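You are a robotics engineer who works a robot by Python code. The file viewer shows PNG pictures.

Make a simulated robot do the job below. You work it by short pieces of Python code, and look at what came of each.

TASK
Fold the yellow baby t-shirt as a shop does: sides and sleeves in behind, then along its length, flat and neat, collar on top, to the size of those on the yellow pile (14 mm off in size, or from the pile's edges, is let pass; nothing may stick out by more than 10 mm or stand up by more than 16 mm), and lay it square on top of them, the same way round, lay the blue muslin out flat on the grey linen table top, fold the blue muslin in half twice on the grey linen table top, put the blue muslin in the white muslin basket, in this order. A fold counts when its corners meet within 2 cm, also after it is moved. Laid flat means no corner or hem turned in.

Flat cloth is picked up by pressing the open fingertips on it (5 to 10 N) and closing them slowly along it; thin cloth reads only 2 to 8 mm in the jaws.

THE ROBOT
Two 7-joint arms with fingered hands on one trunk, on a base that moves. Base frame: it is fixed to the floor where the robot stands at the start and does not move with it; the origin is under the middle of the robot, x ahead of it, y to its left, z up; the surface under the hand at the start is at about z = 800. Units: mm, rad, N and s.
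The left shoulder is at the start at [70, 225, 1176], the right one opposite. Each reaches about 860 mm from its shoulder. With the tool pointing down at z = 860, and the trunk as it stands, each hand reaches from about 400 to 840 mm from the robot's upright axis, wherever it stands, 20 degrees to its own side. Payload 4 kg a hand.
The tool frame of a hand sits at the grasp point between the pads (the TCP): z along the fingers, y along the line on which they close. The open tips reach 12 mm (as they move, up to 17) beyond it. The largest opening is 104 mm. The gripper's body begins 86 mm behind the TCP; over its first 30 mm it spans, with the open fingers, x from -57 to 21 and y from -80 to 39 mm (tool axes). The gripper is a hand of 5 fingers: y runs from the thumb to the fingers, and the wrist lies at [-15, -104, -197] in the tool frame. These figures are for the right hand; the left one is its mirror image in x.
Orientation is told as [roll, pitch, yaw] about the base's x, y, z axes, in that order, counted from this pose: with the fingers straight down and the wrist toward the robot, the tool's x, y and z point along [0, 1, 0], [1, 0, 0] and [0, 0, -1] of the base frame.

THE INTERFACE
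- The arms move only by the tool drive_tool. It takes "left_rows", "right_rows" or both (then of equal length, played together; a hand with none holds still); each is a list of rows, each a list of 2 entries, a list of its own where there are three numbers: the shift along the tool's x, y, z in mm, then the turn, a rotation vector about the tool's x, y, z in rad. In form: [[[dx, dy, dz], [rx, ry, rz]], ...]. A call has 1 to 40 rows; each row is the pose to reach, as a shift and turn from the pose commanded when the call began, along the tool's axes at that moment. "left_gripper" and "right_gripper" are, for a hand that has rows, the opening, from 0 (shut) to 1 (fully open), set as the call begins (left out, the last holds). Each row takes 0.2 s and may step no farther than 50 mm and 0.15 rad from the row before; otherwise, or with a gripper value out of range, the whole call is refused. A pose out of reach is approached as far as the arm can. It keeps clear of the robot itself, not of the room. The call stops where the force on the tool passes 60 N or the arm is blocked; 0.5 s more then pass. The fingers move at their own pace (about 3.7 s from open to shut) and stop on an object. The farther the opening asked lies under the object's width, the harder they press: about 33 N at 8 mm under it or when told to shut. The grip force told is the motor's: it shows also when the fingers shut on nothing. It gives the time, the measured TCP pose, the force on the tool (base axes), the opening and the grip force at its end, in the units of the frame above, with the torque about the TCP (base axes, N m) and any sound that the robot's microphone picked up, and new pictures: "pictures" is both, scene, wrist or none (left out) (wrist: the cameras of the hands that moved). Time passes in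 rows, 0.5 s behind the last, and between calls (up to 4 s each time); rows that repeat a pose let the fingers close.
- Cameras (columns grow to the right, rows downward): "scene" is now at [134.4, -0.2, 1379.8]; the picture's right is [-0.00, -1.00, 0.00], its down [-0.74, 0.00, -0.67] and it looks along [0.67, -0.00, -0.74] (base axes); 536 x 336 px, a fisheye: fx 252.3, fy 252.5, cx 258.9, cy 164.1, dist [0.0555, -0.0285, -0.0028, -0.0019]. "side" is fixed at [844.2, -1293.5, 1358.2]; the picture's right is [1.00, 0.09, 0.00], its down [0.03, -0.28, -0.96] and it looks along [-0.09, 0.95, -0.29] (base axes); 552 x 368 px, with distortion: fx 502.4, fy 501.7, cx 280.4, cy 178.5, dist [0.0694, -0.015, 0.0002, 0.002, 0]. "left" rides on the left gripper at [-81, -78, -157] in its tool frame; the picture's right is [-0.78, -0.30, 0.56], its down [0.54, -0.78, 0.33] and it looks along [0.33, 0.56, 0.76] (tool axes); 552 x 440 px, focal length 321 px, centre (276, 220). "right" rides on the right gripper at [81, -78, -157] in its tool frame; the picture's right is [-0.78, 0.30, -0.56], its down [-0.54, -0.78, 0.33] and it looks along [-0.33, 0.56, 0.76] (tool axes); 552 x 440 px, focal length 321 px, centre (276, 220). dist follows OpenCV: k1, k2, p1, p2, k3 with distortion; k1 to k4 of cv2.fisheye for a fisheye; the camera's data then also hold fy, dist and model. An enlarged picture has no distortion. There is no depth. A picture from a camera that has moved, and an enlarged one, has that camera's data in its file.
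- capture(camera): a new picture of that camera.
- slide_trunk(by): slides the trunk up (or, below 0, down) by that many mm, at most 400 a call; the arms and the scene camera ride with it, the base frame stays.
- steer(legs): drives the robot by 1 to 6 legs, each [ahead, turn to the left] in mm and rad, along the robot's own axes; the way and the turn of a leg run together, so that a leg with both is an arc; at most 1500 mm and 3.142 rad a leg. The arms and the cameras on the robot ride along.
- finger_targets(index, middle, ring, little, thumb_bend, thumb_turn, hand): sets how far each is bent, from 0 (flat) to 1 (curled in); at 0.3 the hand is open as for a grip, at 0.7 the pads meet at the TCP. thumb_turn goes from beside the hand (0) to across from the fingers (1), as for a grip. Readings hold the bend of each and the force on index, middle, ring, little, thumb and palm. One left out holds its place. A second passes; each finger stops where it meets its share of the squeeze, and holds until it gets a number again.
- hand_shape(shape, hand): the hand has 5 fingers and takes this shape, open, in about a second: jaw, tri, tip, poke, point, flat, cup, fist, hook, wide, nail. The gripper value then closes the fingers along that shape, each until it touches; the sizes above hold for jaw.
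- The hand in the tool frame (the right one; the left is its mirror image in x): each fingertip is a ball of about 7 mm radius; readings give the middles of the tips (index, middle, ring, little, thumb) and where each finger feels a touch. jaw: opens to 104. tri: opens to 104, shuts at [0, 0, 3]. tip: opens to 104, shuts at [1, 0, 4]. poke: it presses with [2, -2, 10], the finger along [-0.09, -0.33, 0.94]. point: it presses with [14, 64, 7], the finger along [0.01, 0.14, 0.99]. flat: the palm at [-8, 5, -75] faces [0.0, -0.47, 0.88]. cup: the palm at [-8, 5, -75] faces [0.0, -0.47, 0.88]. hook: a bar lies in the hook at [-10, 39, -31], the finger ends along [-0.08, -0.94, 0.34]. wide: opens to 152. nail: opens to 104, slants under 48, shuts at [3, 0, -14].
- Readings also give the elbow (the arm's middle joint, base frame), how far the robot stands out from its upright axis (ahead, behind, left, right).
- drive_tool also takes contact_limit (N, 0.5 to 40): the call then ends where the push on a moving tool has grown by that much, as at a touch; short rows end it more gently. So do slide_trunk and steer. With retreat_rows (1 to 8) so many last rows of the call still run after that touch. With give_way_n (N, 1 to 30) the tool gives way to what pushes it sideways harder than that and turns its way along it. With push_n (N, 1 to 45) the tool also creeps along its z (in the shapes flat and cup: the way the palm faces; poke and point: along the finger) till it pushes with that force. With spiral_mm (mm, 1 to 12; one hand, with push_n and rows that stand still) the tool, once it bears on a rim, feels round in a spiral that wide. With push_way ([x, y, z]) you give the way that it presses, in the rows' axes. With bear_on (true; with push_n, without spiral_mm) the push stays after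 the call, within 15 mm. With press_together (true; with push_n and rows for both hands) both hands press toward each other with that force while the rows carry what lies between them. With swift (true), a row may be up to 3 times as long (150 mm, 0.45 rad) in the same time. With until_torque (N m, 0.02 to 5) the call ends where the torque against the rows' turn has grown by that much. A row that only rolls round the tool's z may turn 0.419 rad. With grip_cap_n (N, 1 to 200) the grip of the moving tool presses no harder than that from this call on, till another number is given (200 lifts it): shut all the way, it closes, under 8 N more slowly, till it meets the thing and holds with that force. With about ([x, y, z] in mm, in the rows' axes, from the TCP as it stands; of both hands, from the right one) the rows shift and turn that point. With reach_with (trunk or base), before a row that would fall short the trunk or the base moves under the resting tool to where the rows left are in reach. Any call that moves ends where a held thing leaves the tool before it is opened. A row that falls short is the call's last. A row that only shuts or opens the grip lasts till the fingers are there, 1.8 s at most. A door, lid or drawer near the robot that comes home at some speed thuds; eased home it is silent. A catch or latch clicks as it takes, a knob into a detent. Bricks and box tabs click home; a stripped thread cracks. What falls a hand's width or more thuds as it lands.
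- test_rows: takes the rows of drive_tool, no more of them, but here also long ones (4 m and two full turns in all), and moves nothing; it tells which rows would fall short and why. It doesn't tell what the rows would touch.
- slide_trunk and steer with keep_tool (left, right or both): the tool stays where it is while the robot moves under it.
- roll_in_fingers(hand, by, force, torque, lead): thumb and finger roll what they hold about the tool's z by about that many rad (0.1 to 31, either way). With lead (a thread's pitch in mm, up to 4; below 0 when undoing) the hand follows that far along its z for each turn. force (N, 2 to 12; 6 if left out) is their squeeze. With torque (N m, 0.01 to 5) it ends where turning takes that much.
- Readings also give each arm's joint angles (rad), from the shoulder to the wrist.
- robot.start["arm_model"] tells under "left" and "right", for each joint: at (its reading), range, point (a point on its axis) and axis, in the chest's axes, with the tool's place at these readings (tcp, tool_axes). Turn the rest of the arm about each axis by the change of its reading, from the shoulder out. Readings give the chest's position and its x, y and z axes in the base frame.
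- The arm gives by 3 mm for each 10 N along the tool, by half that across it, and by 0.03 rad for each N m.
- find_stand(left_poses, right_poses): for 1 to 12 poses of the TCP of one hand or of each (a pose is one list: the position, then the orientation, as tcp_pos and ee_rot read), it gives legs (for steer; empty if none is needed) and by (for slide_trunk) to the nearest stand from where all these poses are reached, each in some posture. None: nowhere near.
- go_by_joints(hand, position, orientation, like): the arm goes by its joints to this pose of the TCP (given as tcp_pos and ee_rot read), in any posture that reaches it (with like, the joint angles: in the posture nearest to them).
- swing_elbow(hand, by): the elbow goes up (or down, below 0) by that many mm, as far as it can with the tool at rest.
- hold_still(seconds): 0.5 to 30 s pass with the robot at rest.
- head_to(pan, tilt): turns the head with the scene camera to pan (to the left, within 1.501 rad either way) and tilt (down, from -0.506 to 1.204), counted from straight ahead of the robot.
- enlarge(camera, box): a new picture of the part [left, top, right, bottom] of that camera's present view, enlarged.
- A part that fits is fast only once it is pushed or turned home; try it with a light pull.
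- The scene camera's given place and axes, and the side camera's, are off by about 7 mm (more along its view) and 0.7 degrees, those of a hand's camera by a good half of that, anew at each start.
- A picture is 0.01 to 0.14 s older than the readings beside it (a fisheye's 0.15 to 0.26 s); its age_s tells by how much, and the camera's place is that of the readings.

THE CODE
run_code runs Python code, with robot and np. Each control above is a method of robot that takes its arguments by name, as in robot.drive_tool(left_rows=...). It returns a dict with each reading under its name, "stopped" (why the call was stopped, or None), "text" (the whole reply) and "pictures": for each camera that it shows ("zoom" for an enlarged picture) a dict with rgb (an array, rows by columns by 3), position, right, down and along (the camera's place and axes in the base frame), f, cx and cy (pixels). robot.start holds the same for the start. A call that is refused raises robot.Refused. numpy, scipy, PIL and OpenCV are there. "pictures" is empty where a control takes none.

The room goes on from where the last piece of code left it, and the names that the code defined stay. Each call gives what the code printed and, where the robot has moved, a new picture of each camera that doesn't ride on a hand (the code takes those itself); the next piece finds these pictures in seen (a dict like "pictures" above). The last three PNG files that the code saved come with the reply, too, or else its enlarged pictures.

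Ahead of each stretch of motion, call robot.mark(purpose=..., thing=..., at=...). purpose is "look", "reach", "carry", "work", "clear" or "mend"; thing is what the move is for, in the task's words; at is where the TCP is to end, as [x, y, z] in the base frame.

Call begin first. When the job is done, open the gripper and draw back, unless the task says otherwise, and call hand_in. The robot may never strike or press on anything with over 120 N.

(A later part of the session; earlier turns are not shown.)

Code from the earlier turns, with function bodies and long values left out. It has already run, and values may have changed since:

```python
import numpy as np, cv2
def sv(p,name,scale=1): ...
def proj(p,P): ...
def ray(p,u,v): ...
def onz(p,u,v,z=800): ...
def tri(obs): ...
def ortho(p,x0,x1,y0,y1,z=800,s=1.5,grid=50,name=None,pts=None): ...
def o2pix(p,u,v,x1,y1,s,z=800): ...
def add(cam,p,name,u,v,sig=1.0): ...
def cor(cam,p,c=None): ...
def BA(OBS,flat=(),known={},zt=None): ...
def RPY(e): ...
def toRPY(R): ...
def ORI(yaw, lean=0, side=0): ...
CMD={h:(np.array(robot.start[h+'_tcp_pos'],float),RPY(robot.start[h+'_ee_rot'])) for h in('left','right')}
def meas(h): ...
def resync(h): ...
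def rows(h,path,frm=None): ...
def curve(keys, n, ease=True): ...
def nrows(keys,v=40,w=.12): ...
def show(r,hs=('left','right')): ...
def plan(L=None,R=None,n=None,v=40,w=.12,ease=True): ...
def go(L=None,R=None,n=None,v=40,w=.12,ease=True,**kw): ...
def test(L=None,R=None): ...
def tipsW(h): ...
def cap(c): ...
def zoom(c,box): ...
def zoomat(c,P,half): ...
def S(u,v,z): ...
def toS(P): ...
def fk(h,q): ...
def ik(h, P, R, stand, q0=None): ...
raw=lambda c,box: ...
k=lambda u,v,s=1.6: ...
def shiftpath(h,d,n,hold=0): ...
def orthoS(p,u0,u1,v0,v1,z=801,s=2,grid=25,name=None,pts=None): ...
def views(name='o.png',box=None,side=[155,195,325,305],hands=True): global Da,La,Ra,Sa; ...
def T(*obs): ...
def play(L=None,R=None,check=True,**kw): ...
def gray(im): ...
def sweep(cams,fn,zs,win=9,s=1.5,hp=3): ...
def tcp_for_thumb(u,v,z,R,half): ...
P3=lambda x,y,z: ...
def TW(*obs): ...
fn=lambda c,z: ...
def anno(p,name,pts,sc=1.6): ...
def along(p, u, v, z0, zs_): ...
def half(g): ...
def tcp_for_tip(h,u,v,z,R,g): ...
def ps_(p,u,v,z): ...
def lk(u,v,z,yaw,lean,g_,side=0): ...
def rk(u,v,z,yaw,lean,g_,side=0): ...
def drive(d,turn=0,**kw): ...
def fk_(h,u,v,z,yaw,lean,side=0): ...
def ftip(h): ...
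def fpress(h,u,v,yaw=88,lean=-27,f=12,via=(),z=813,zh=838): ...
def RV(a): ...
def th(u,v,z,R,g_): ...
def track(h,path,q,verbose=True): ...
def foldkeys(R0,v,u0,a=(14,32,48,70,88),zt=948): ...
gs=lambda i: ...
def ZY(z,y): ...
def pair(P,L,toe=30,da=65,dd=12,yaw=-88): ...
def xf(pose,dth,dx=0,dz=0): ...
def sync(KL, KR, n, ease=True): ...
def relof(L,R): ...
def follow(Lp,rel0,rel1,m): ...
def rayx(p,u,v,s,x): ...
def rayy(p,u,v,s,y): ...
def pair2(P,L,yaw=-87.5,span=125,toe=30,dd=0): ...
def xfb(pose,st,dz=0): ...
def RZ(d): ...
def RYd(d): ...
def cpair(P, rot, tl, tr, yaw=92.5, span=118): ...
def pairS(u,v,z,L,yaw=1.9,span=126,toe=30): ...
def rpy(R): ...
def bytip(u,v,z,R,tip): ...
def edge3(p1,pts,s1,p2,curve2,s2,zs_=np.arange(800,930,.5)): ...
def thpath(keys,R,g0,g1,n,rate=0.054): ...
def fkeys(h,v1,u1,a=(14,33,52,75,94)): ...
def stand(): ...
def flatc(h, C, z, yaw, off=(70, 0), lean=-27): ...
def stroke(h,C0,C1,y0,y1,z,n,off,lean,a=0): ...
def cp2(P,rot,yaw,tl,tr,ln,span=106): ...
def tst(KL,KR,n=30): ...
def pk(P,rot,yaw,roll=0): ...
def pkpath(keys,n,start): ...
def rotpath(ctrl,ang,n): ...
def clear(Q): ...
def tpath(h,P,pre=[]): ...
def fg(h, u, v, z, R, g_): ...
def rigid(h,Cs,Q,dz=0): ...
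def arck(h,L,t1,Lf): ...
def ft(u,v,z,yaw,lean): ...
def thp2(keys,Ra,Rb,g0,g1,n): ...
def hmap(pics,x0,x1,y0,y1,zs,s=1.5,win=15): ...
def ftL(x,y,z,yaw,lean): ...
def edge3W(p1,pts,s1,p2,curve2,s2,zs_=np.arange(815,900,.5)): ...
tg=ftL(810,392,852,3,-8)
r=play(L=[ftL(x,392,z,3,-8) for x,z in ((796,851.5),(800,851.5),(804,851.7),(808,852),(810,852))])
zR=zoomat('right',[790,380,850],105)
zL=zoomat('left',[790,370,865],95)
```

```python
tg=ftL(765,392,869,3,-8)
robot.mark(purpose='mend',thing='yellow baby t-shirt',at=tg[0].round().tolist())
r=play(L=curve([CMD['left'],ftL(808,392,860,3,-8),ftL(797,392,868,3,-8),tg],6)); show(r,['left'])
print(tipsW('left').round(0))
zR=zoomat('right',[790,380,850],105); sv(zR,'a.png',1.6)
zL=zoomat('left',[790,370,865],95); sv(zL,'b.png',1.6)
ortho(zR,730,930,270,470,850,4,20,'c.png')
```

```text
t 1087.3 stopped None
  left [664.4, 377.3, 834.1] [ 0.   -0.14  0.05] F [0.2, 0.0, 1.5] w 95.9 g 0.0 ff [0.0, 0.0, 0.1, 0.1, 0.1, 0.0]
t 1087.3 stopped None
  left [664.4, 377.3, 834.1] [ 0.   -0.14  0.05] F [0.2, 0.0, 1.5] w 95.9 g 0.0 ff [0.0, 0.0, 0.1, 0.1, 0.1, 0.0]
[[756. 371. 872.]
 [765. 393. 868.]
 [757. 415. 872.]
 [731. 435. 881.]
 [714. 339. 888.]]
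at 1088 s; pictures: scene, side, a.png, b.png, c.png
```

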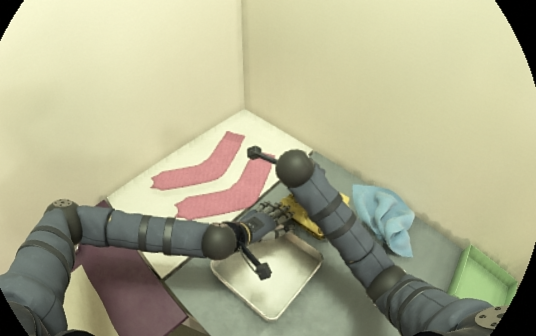

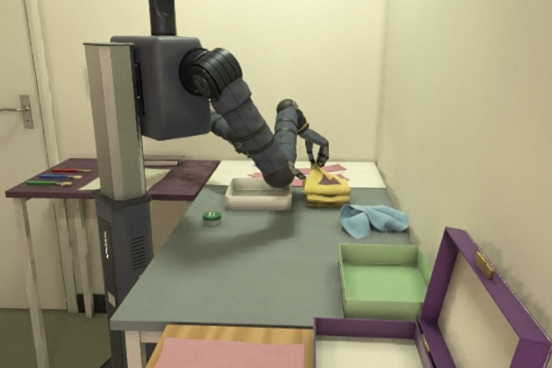

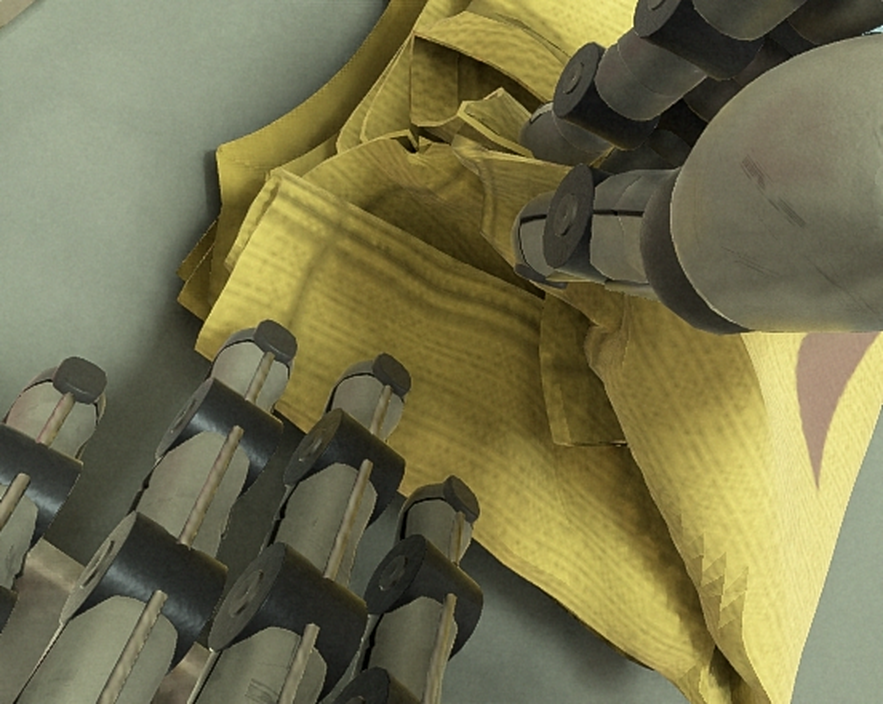

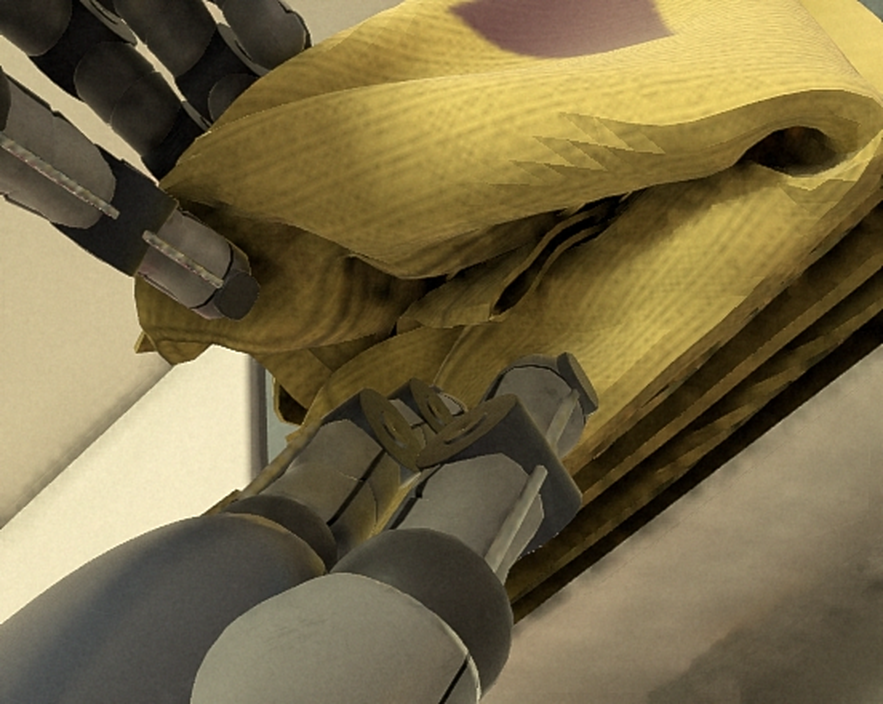

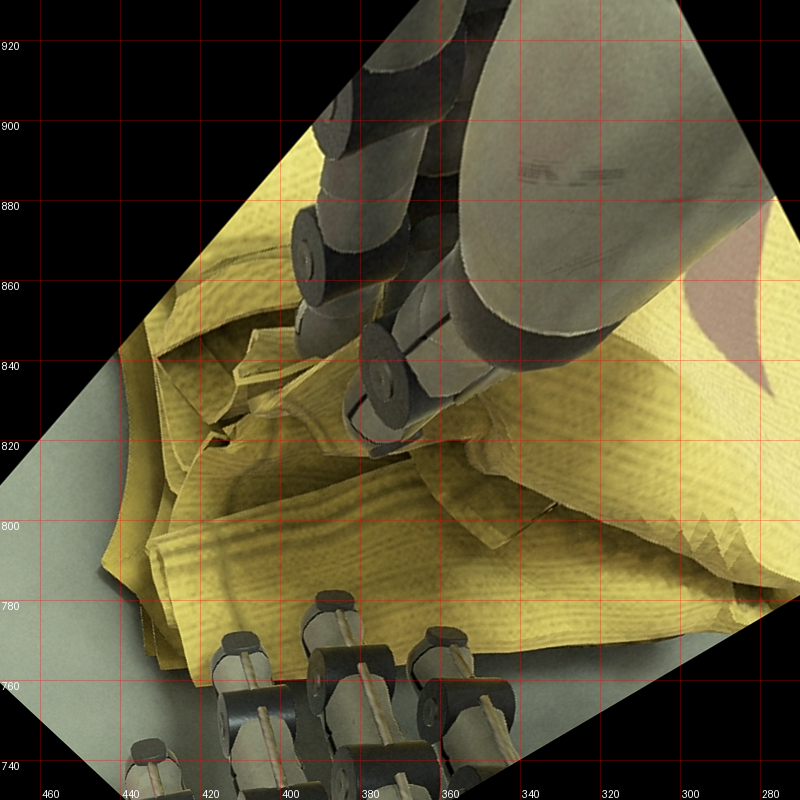

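```python
tg=ftL(802,403,851,3,-6)
robot.mark(purpose='mend',thing='yellow baby t-shirt',at=tg[0].round().tolist())
P=curve([CMD['left'],ftL(774,401,860,3,-6),ftL(777,403,851,3,-6)],4)+[ftL(x,403,850.7,3,-6) for x in (779,783,788,793,798,802)]
r=play(L=P); 
print(tipsW('left').round(0))
zR=zoomat('right',[790,380,850],105); sv(zR,'a.png',1.6)
zL=zoomat('left',[790,370,865],95); sv(zL,'b.png',1.6)
ortho(zR,730,930,270,470,850,4,20,'c.png')
```

```text
t 1090.2 stopped None
  left [700.5, 388.0, 820.2] [ 0.   -0.11  0.05] F [-0.7, 0.5, 1.2] w 95.9 g 0.0 ff [0.0, 0.1, 0.0, 0.0, 0.0, 0.1]
[[794. 382. 855.]
 [803. 403. 853.]
 [794. 425. 855.]
 [769. 446. 865.]
 [752. 350. 872.]]
at 1090 s; pictures: scene, side, a.png, b.png, c.png
```

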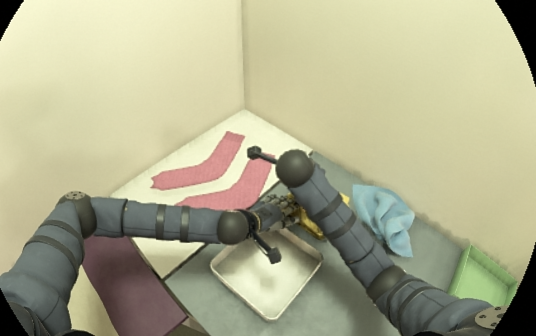

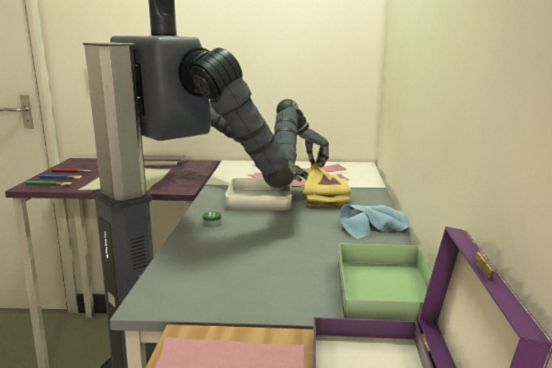

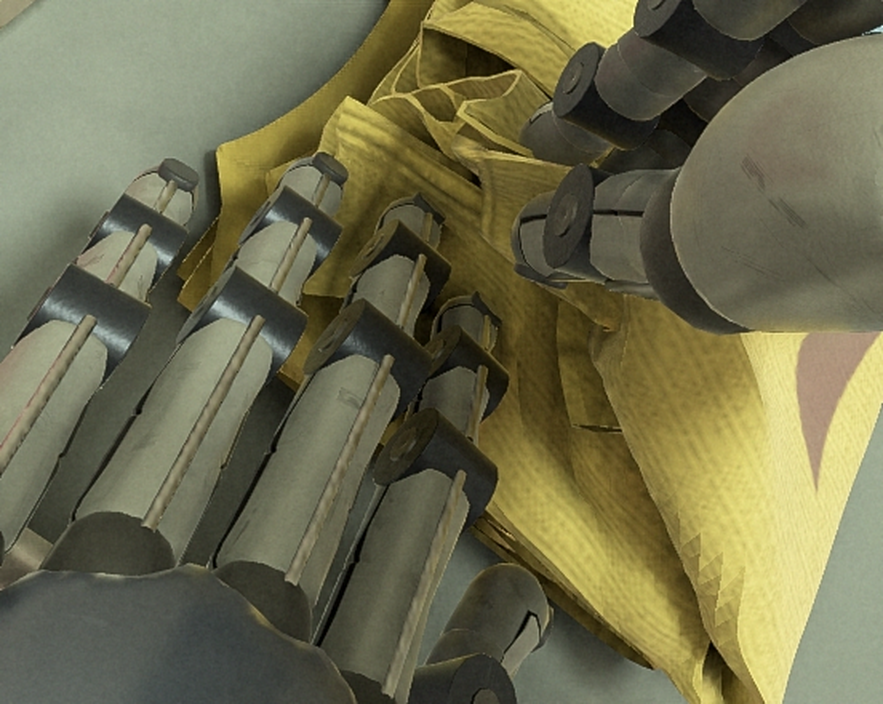

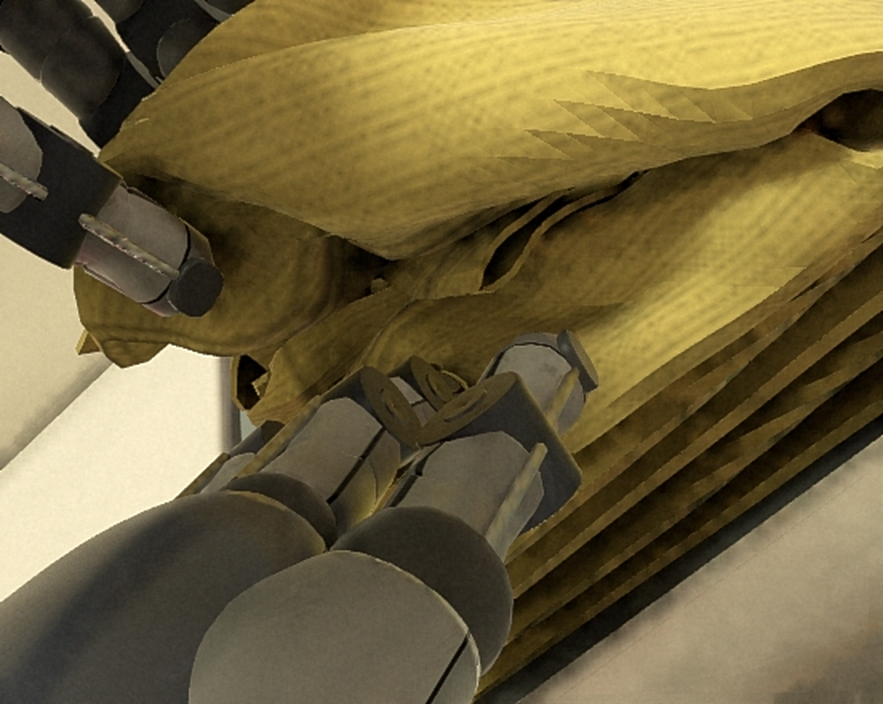

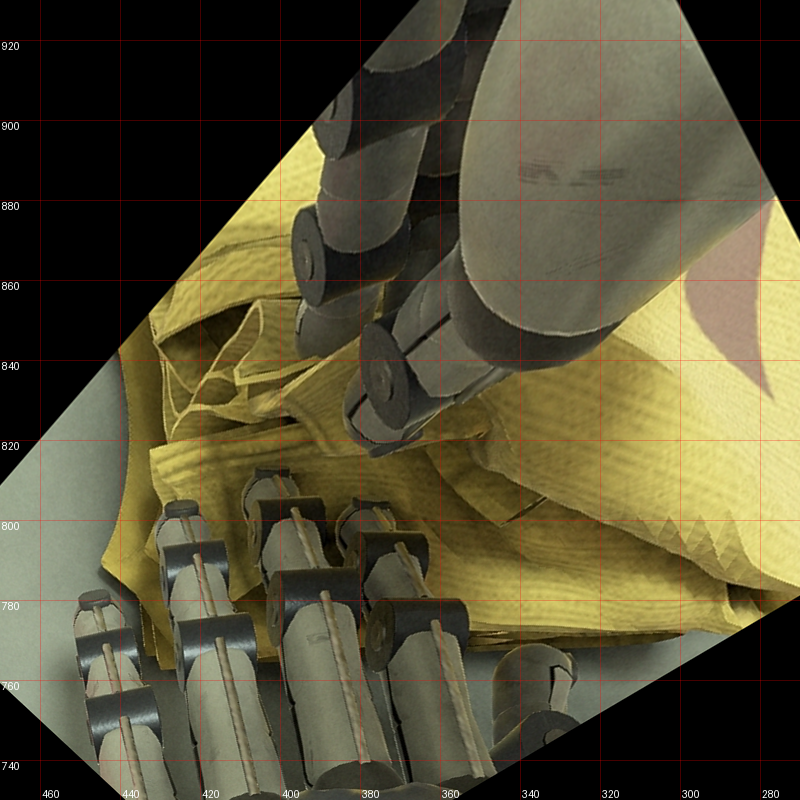

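```python
tg=ftL(735,400,885,3,-8)
robot.mark(purpose='mend',thing='yellow baby t-shirt',at=tg[0].round().tolist())
r=play(L=curve([CMD['left'],ftL(801,403,859,3,-6),ftL(788,403,869,3,-7),tg],7))
zR=zoomat('right',[800,380,850],105); sv(zR,'a.png',1.6)
zL=zoomat('left',[800,370,865],80); sv(zL,'b.png',1.6)
ortho(zR,730,930,270,470,850,4,20,'c.png')
```

```text
t 1092.3 stopped None
  left [634.1, 385.2, 850.1] [ 0.   -0.14  0.05] F [1.6, -0.5, 1.8] w 95.9 g 0.1 ff [0.0, 0.0, 0.0, 0.0, 0.1, 0.1]
at 1092 s; pictures: scene, side, a.png, b.png, c.png
```

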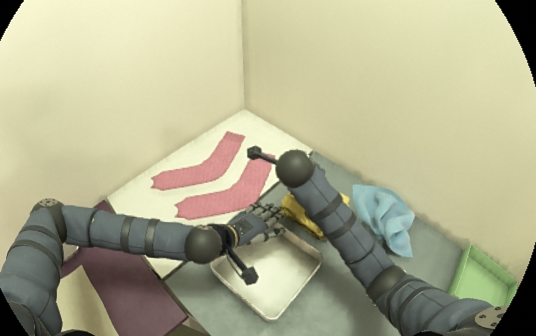

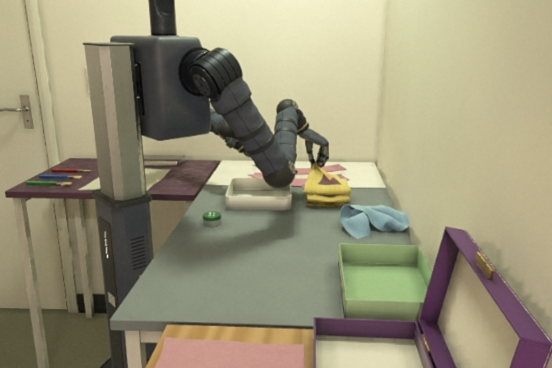

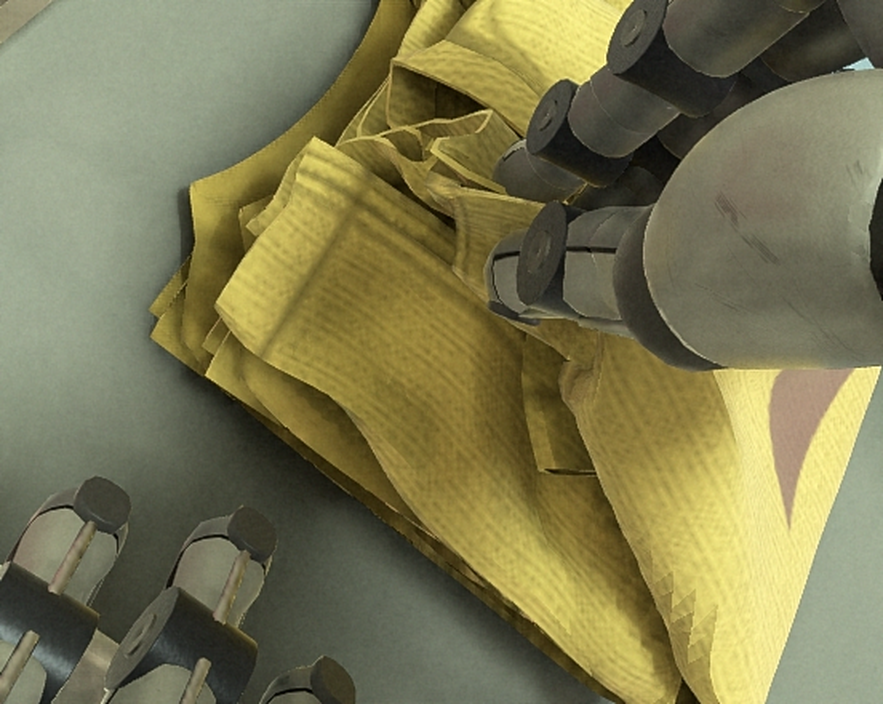

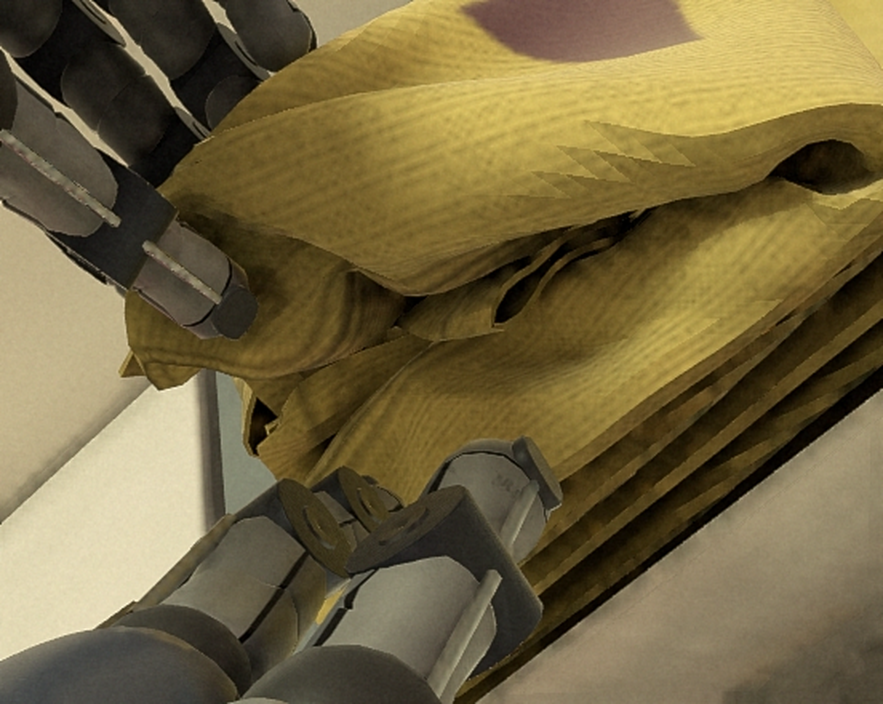

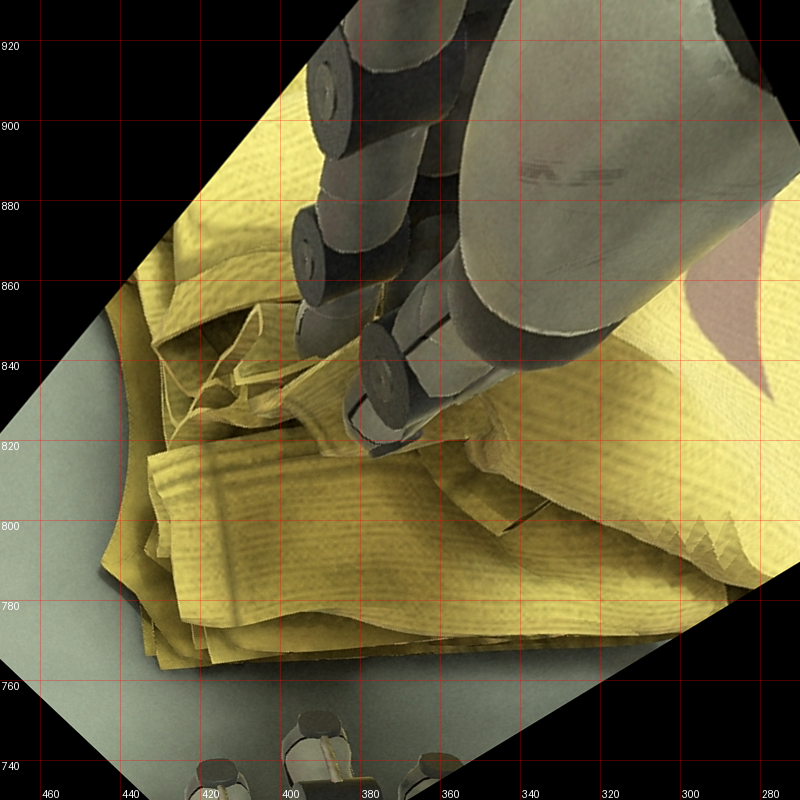

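```python
z2R=zoomat('right',[825,415,865],45); sv(z2R,'a.png',1.6)
z2L=zoomat('left',[825,410,870],40); sv(z2L,'b.png',1.6)
z2S=zoomat('scene',[815,415,860],22); sv(z2S,'c.png',1.6)
print(z2L['position'],z2R['position'])
```

```text
[ 533.57098353  294.17859494 1000.88153257] [ 710.12681834  454.74635398 1069.69580577]
at 1092 s; pictures: a.png, b.png, c.png
```

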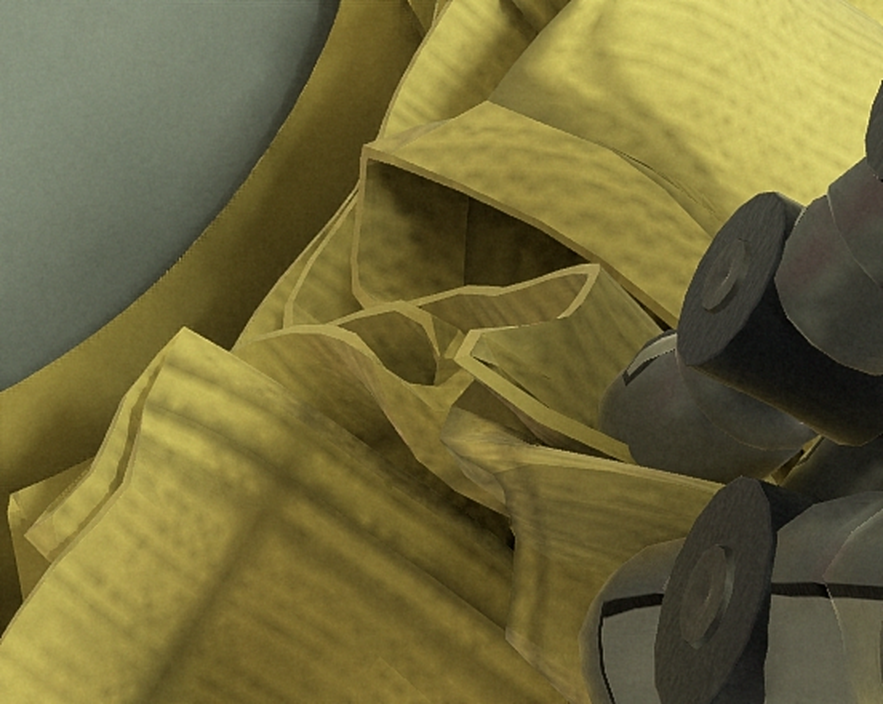

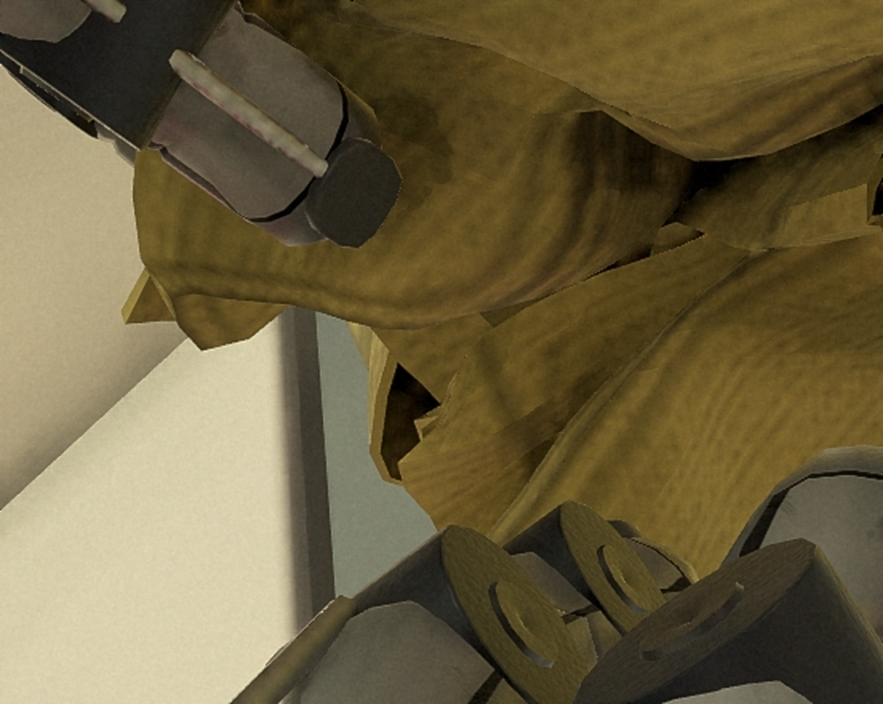

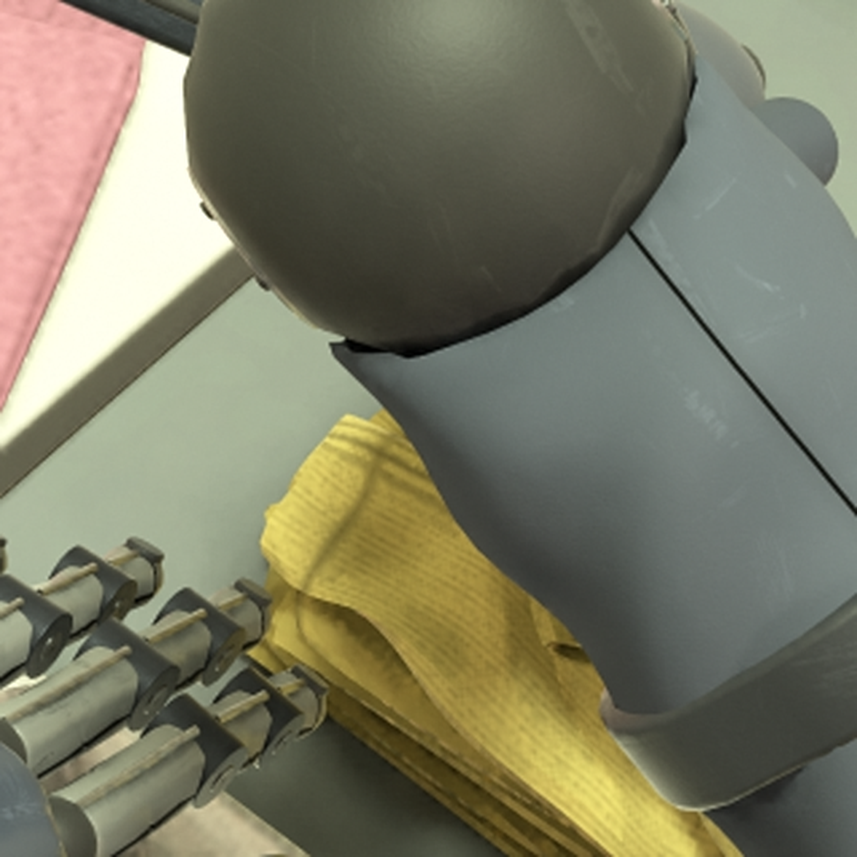

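```python
for (u,v) in [(595,268),(330,325),(405,303),(370,150),(185,330),(490,102)]:
    print((u,v))
    for z_ in (850,860,870,880,890):
        X=onz(z2R,*k(u,v),z_); q=proj(z2L,X); qs=proj(z2S,X); print('  ',X.round(0),((q+.5)*1.6).round(0),((qs+.5)*1.6).round(0))
```

```text
(595, 268)
   [853. 405. 850.] [579. 308.] [551. 383.]
   [847. 408. 860.] [511. 292.] [532. 368.]
   [840. 410. 870.] [439. 276.] [512. 353.]
   [834. 412. 880.] [362. 258.] [492. 337.]
   [827. 414. 890.] [280. 240.] [471. 321.]
(330, 325)
   [827. 422. 850.] [491. 517.] [422. 405.]
   [821. 424. 860.] [422. 497.] [407. 390.]
   [816. 425. 870.] [349. 476.] [391. 373.]
   [811. 427. 880.] [271. 454.] [376. 357.]
   [805. 428. 890.] [189. 431.] [360. 339.]
(405, 303)
   [834. 418. 850.] [512. 459.] [456. 397.]
   [829. 420. 860.] [444. 441.] [440. 382.]
   [823. 422. 870.] [371. 421.] [424. 366.]
   [817. 423. 880.] [294. 400.] [407. 349.]
   [812. 425. 890.] [212. 378.] [390. 333.]
(370, 150)
   [844. 431. 850.] [432. 478.] [440. 342.]
   [838. 432. 860.] [367. 460.] [425. 329.]
   [832. 433. 870.] [298. 441.] [409. 315.]
   [826. 434. 880.] [224. 420.] [393. 301.]
   [820. 436. 890.] [146. 398.] [376. 286.]
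(185, 330)
   [816. 433. 850.] [434. 622.] [358. 407.]
   [811. 434. 860.] [366. 600.] [345. 391.]
   [806. 435. 870.] [293. 577.] [332. 375.]
   [801. 436. 880.] [216. 553.] [319. 358.]
   [796. 437. 890.] [134. 527.] [305. 341.]
(490, 102)
   [859. 425. 850.] [460. 385.] [498. 322.]
   [852. 427. 860.] [396. 369.] [481. 309.]
   [845. 428. 870.] [328. 351.] [463. 296.]
   [838. 429. 880.] [255. 333.] [445. 283.]
   [831. 431. 890.] [177. 313.] [427. 269.]
at 1092 s; pictures: none, as the robot has not moved
```

```python
z3=zoomat('right',[870,420,860],70); sv(z3,'a.png',1.6)
ortho(z3,790,950,330,490,858,5,20,'b.png')
z4=zoomat('side',[850,350,865],32); sv(z4,'c.png',1.6)
for x in (773,850,925):
    print(x,[((proj(z4,[x,y,860])+.5)*1.6).round(0) for y in (270,440)])
```

```text
773 [array([220., 375.]), array([242., 242.])]
850 [array([440., 382.]), array([442., 248.])]
925 [array([656., 389.]), array([639., 254.])]
at 1092 s; pictures: a.png, b.png, c.png
```

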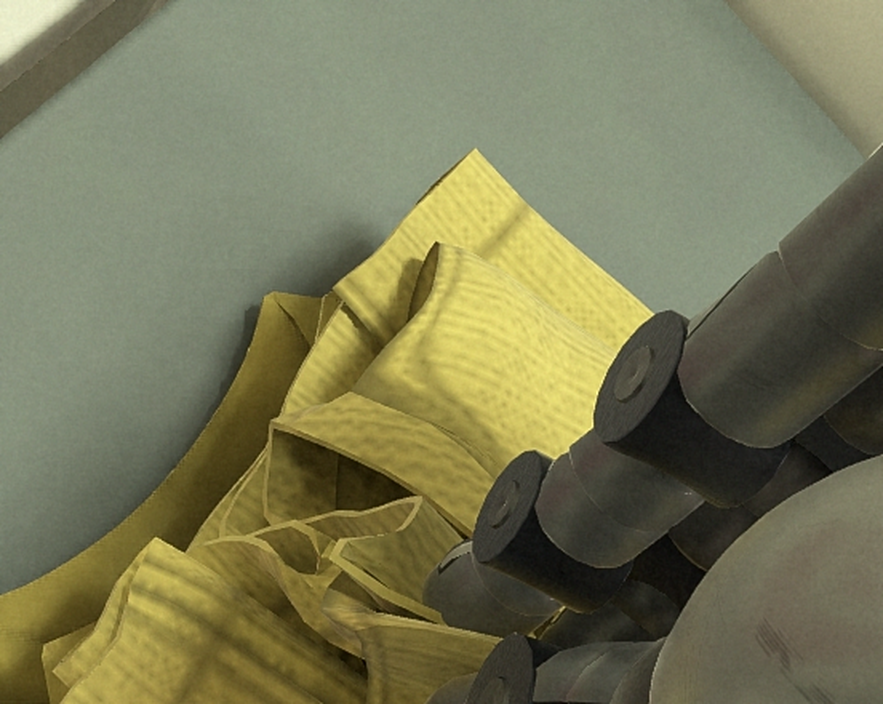

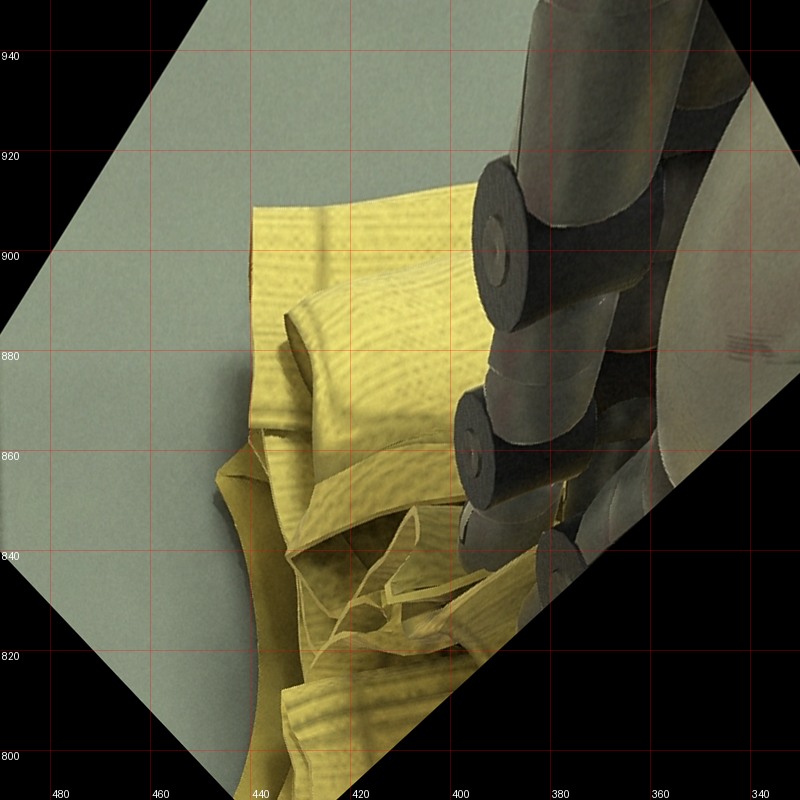

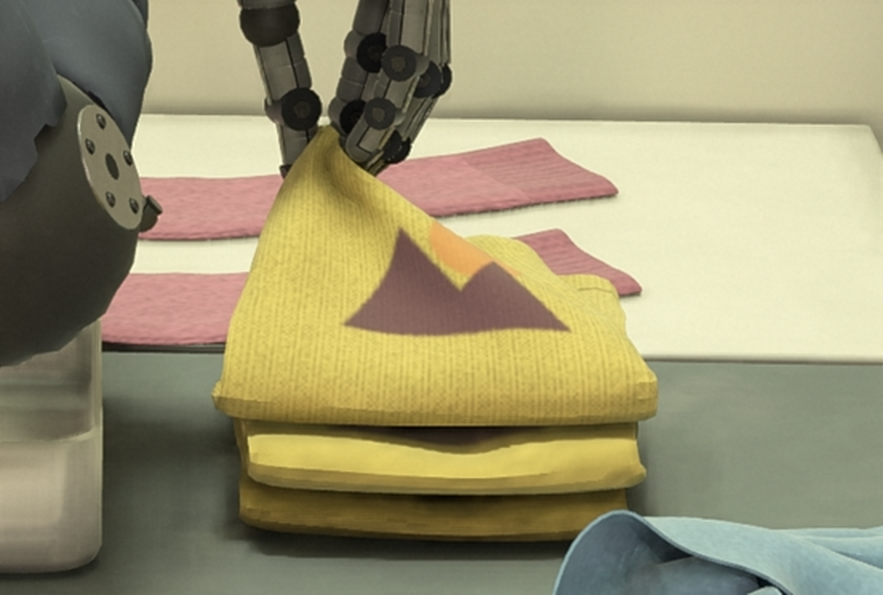

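```python
robot.mark(purpose='mend',thing='yellow baby t-shirt',at=[825,414,880])
R_=ORI(22,0)
r=play(R=curve([CMD['right'],(np.array([812,408,893.]),ORI(18,0)),(np.array([825,414,880.]),R_)],8))
z3=zoomat('right',[850,410,860],85); sv(z3,'a.png',1.6)
ortho(z3,760,950,300,490,860,4.5,20,'b.png')
z4=zoomat('side',[850,350,865],32); sv(z4,'c.png',1.6)
```

```text
t 1094.2 stopped None
  right [824.5, 414.3, 879.7] [-0.   -0.    0.38] F [-0.4, -1.7, 1.3] w 0.0 g 12.1 ff [0.1, 0.0, 0.0, 0.0, 0.1, 0.0]
at 1094 s; pictures: scene, side, a.png, b.png, c.png
```

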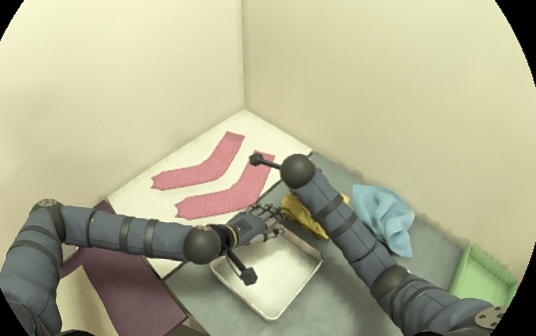

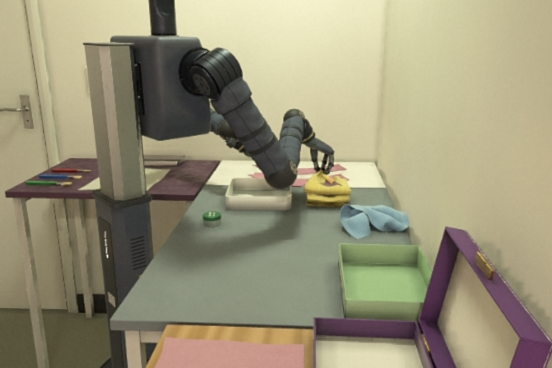

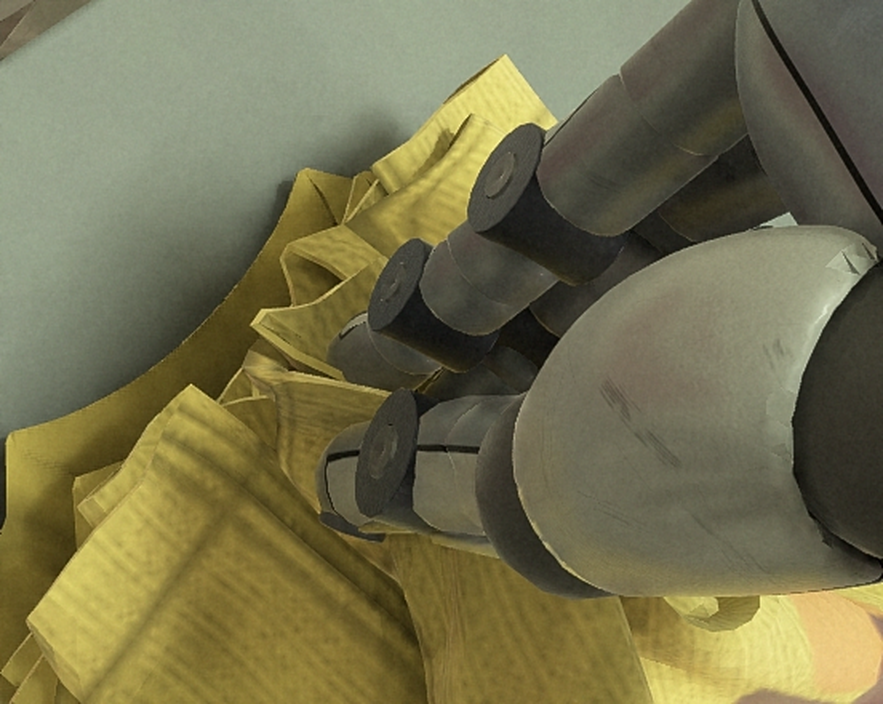

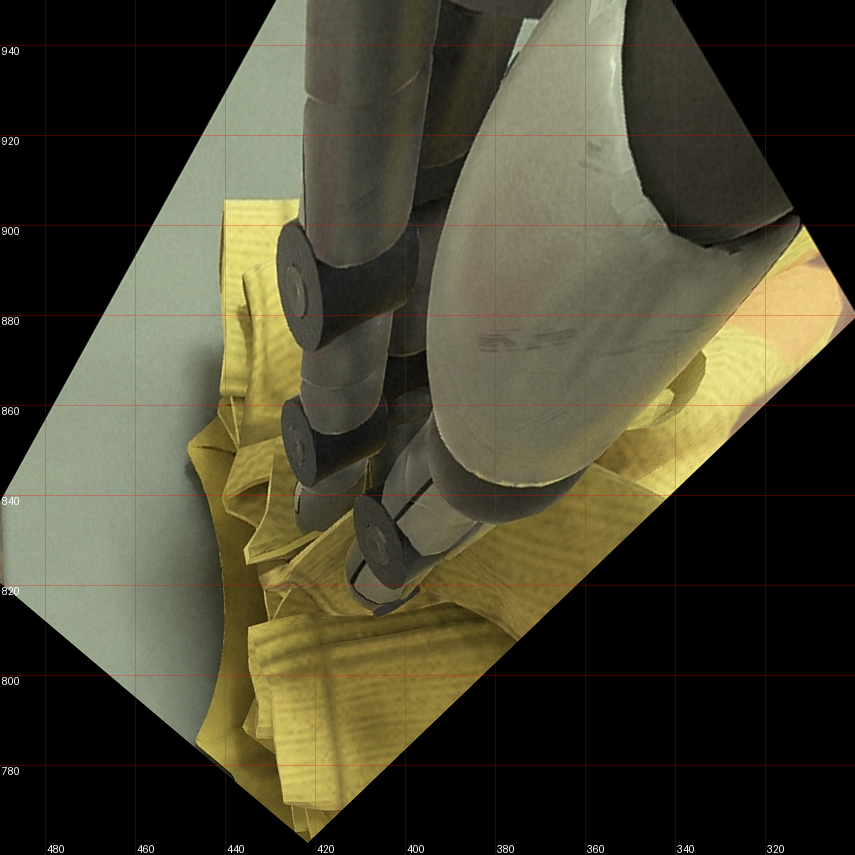

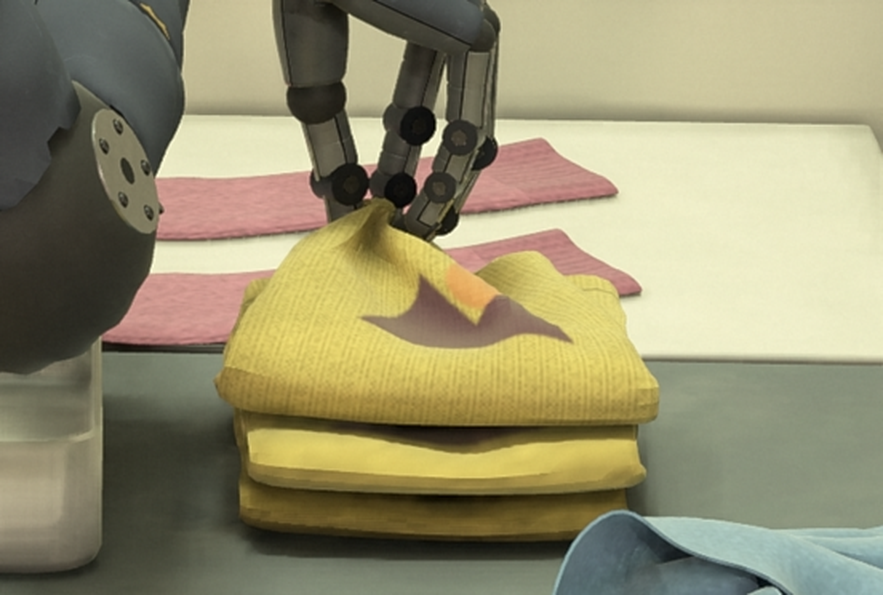

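```python
robot.mark(purpose='mend',thing='yellow baby t-shirt',at=[790,413,870])
r=play(R=curve([CMD['right'],(np.array([803,414,880.]),ORI(22,0)),(np.array([790,413,871.]),ORI(22,0))],7))
z3=zoomat('right',[830,410,860],105); sv(z3,'a.png',1.6)
ortho(z3,750,940,300,490,860,4.5,20,'b.png')
z4=zoomat('side',[850,350,865],32); sv(z4,'c.png',1.6)
```

```text
t 1096.1 stopped None
  right [789.7, 413.5, 871.0] [-0.   -0.    0.38] F [1.3, -0.3, 1.1] w 0.0 g 11.9 ff [0.0, 0.0, 0.1, 0.0, 0.0, 0.1]
at 1099 s; pictures: scene, side, a.png, b.png, c.png
```

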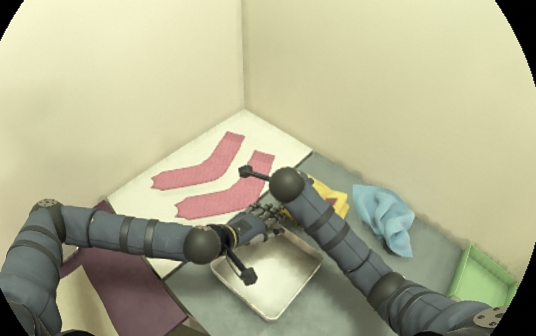

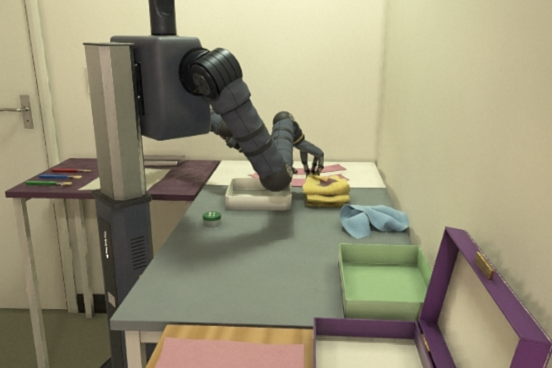

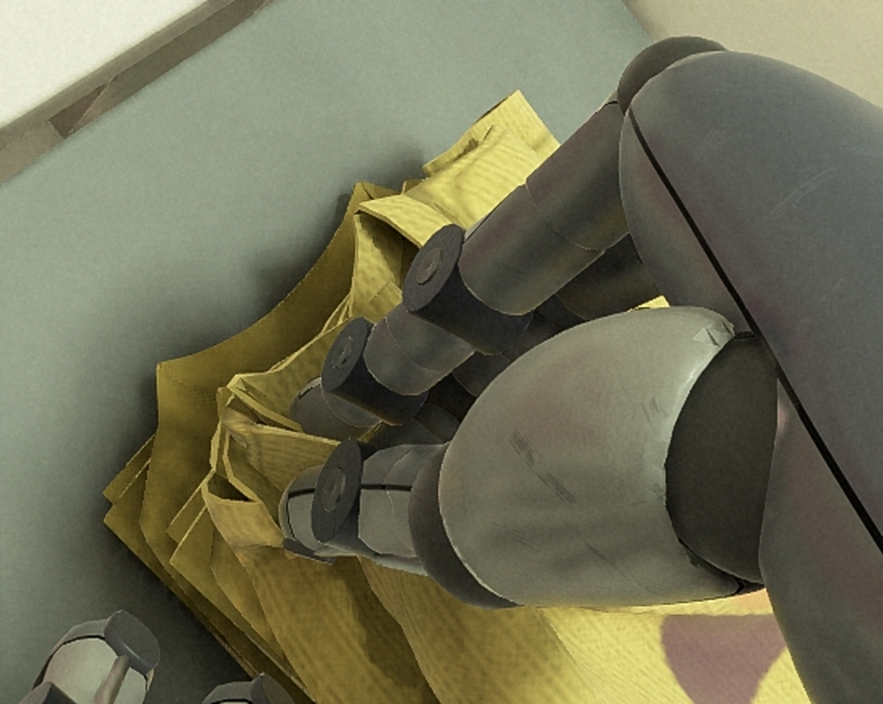

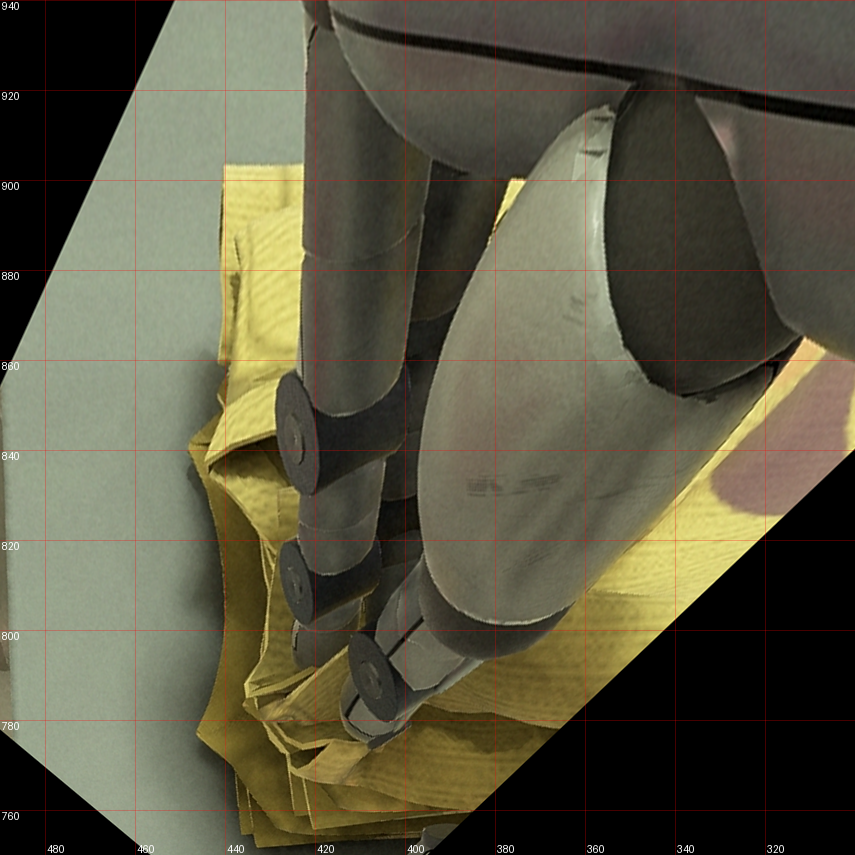

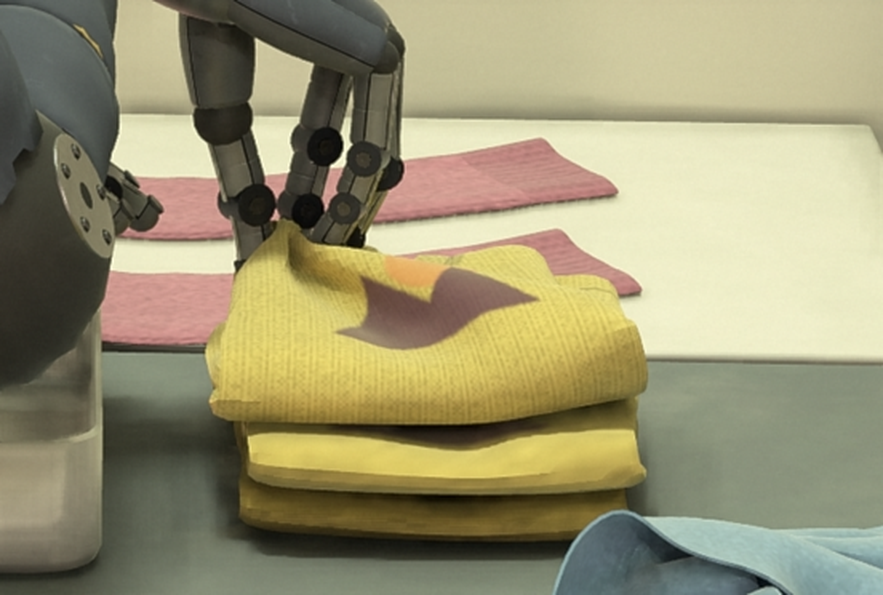

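```python
zS=zoomat('scene',[850,350,860],48); sv(zS,'a.png',1.6)
zL=zoomat('left',[830,350,865],95); sv(zL,'b.png',1.6)
ortho(zS,750,950,250,470,860,4,20,'c.png')
```

```text
at 1105 s; pictures: a.png, b.png, c.png
```

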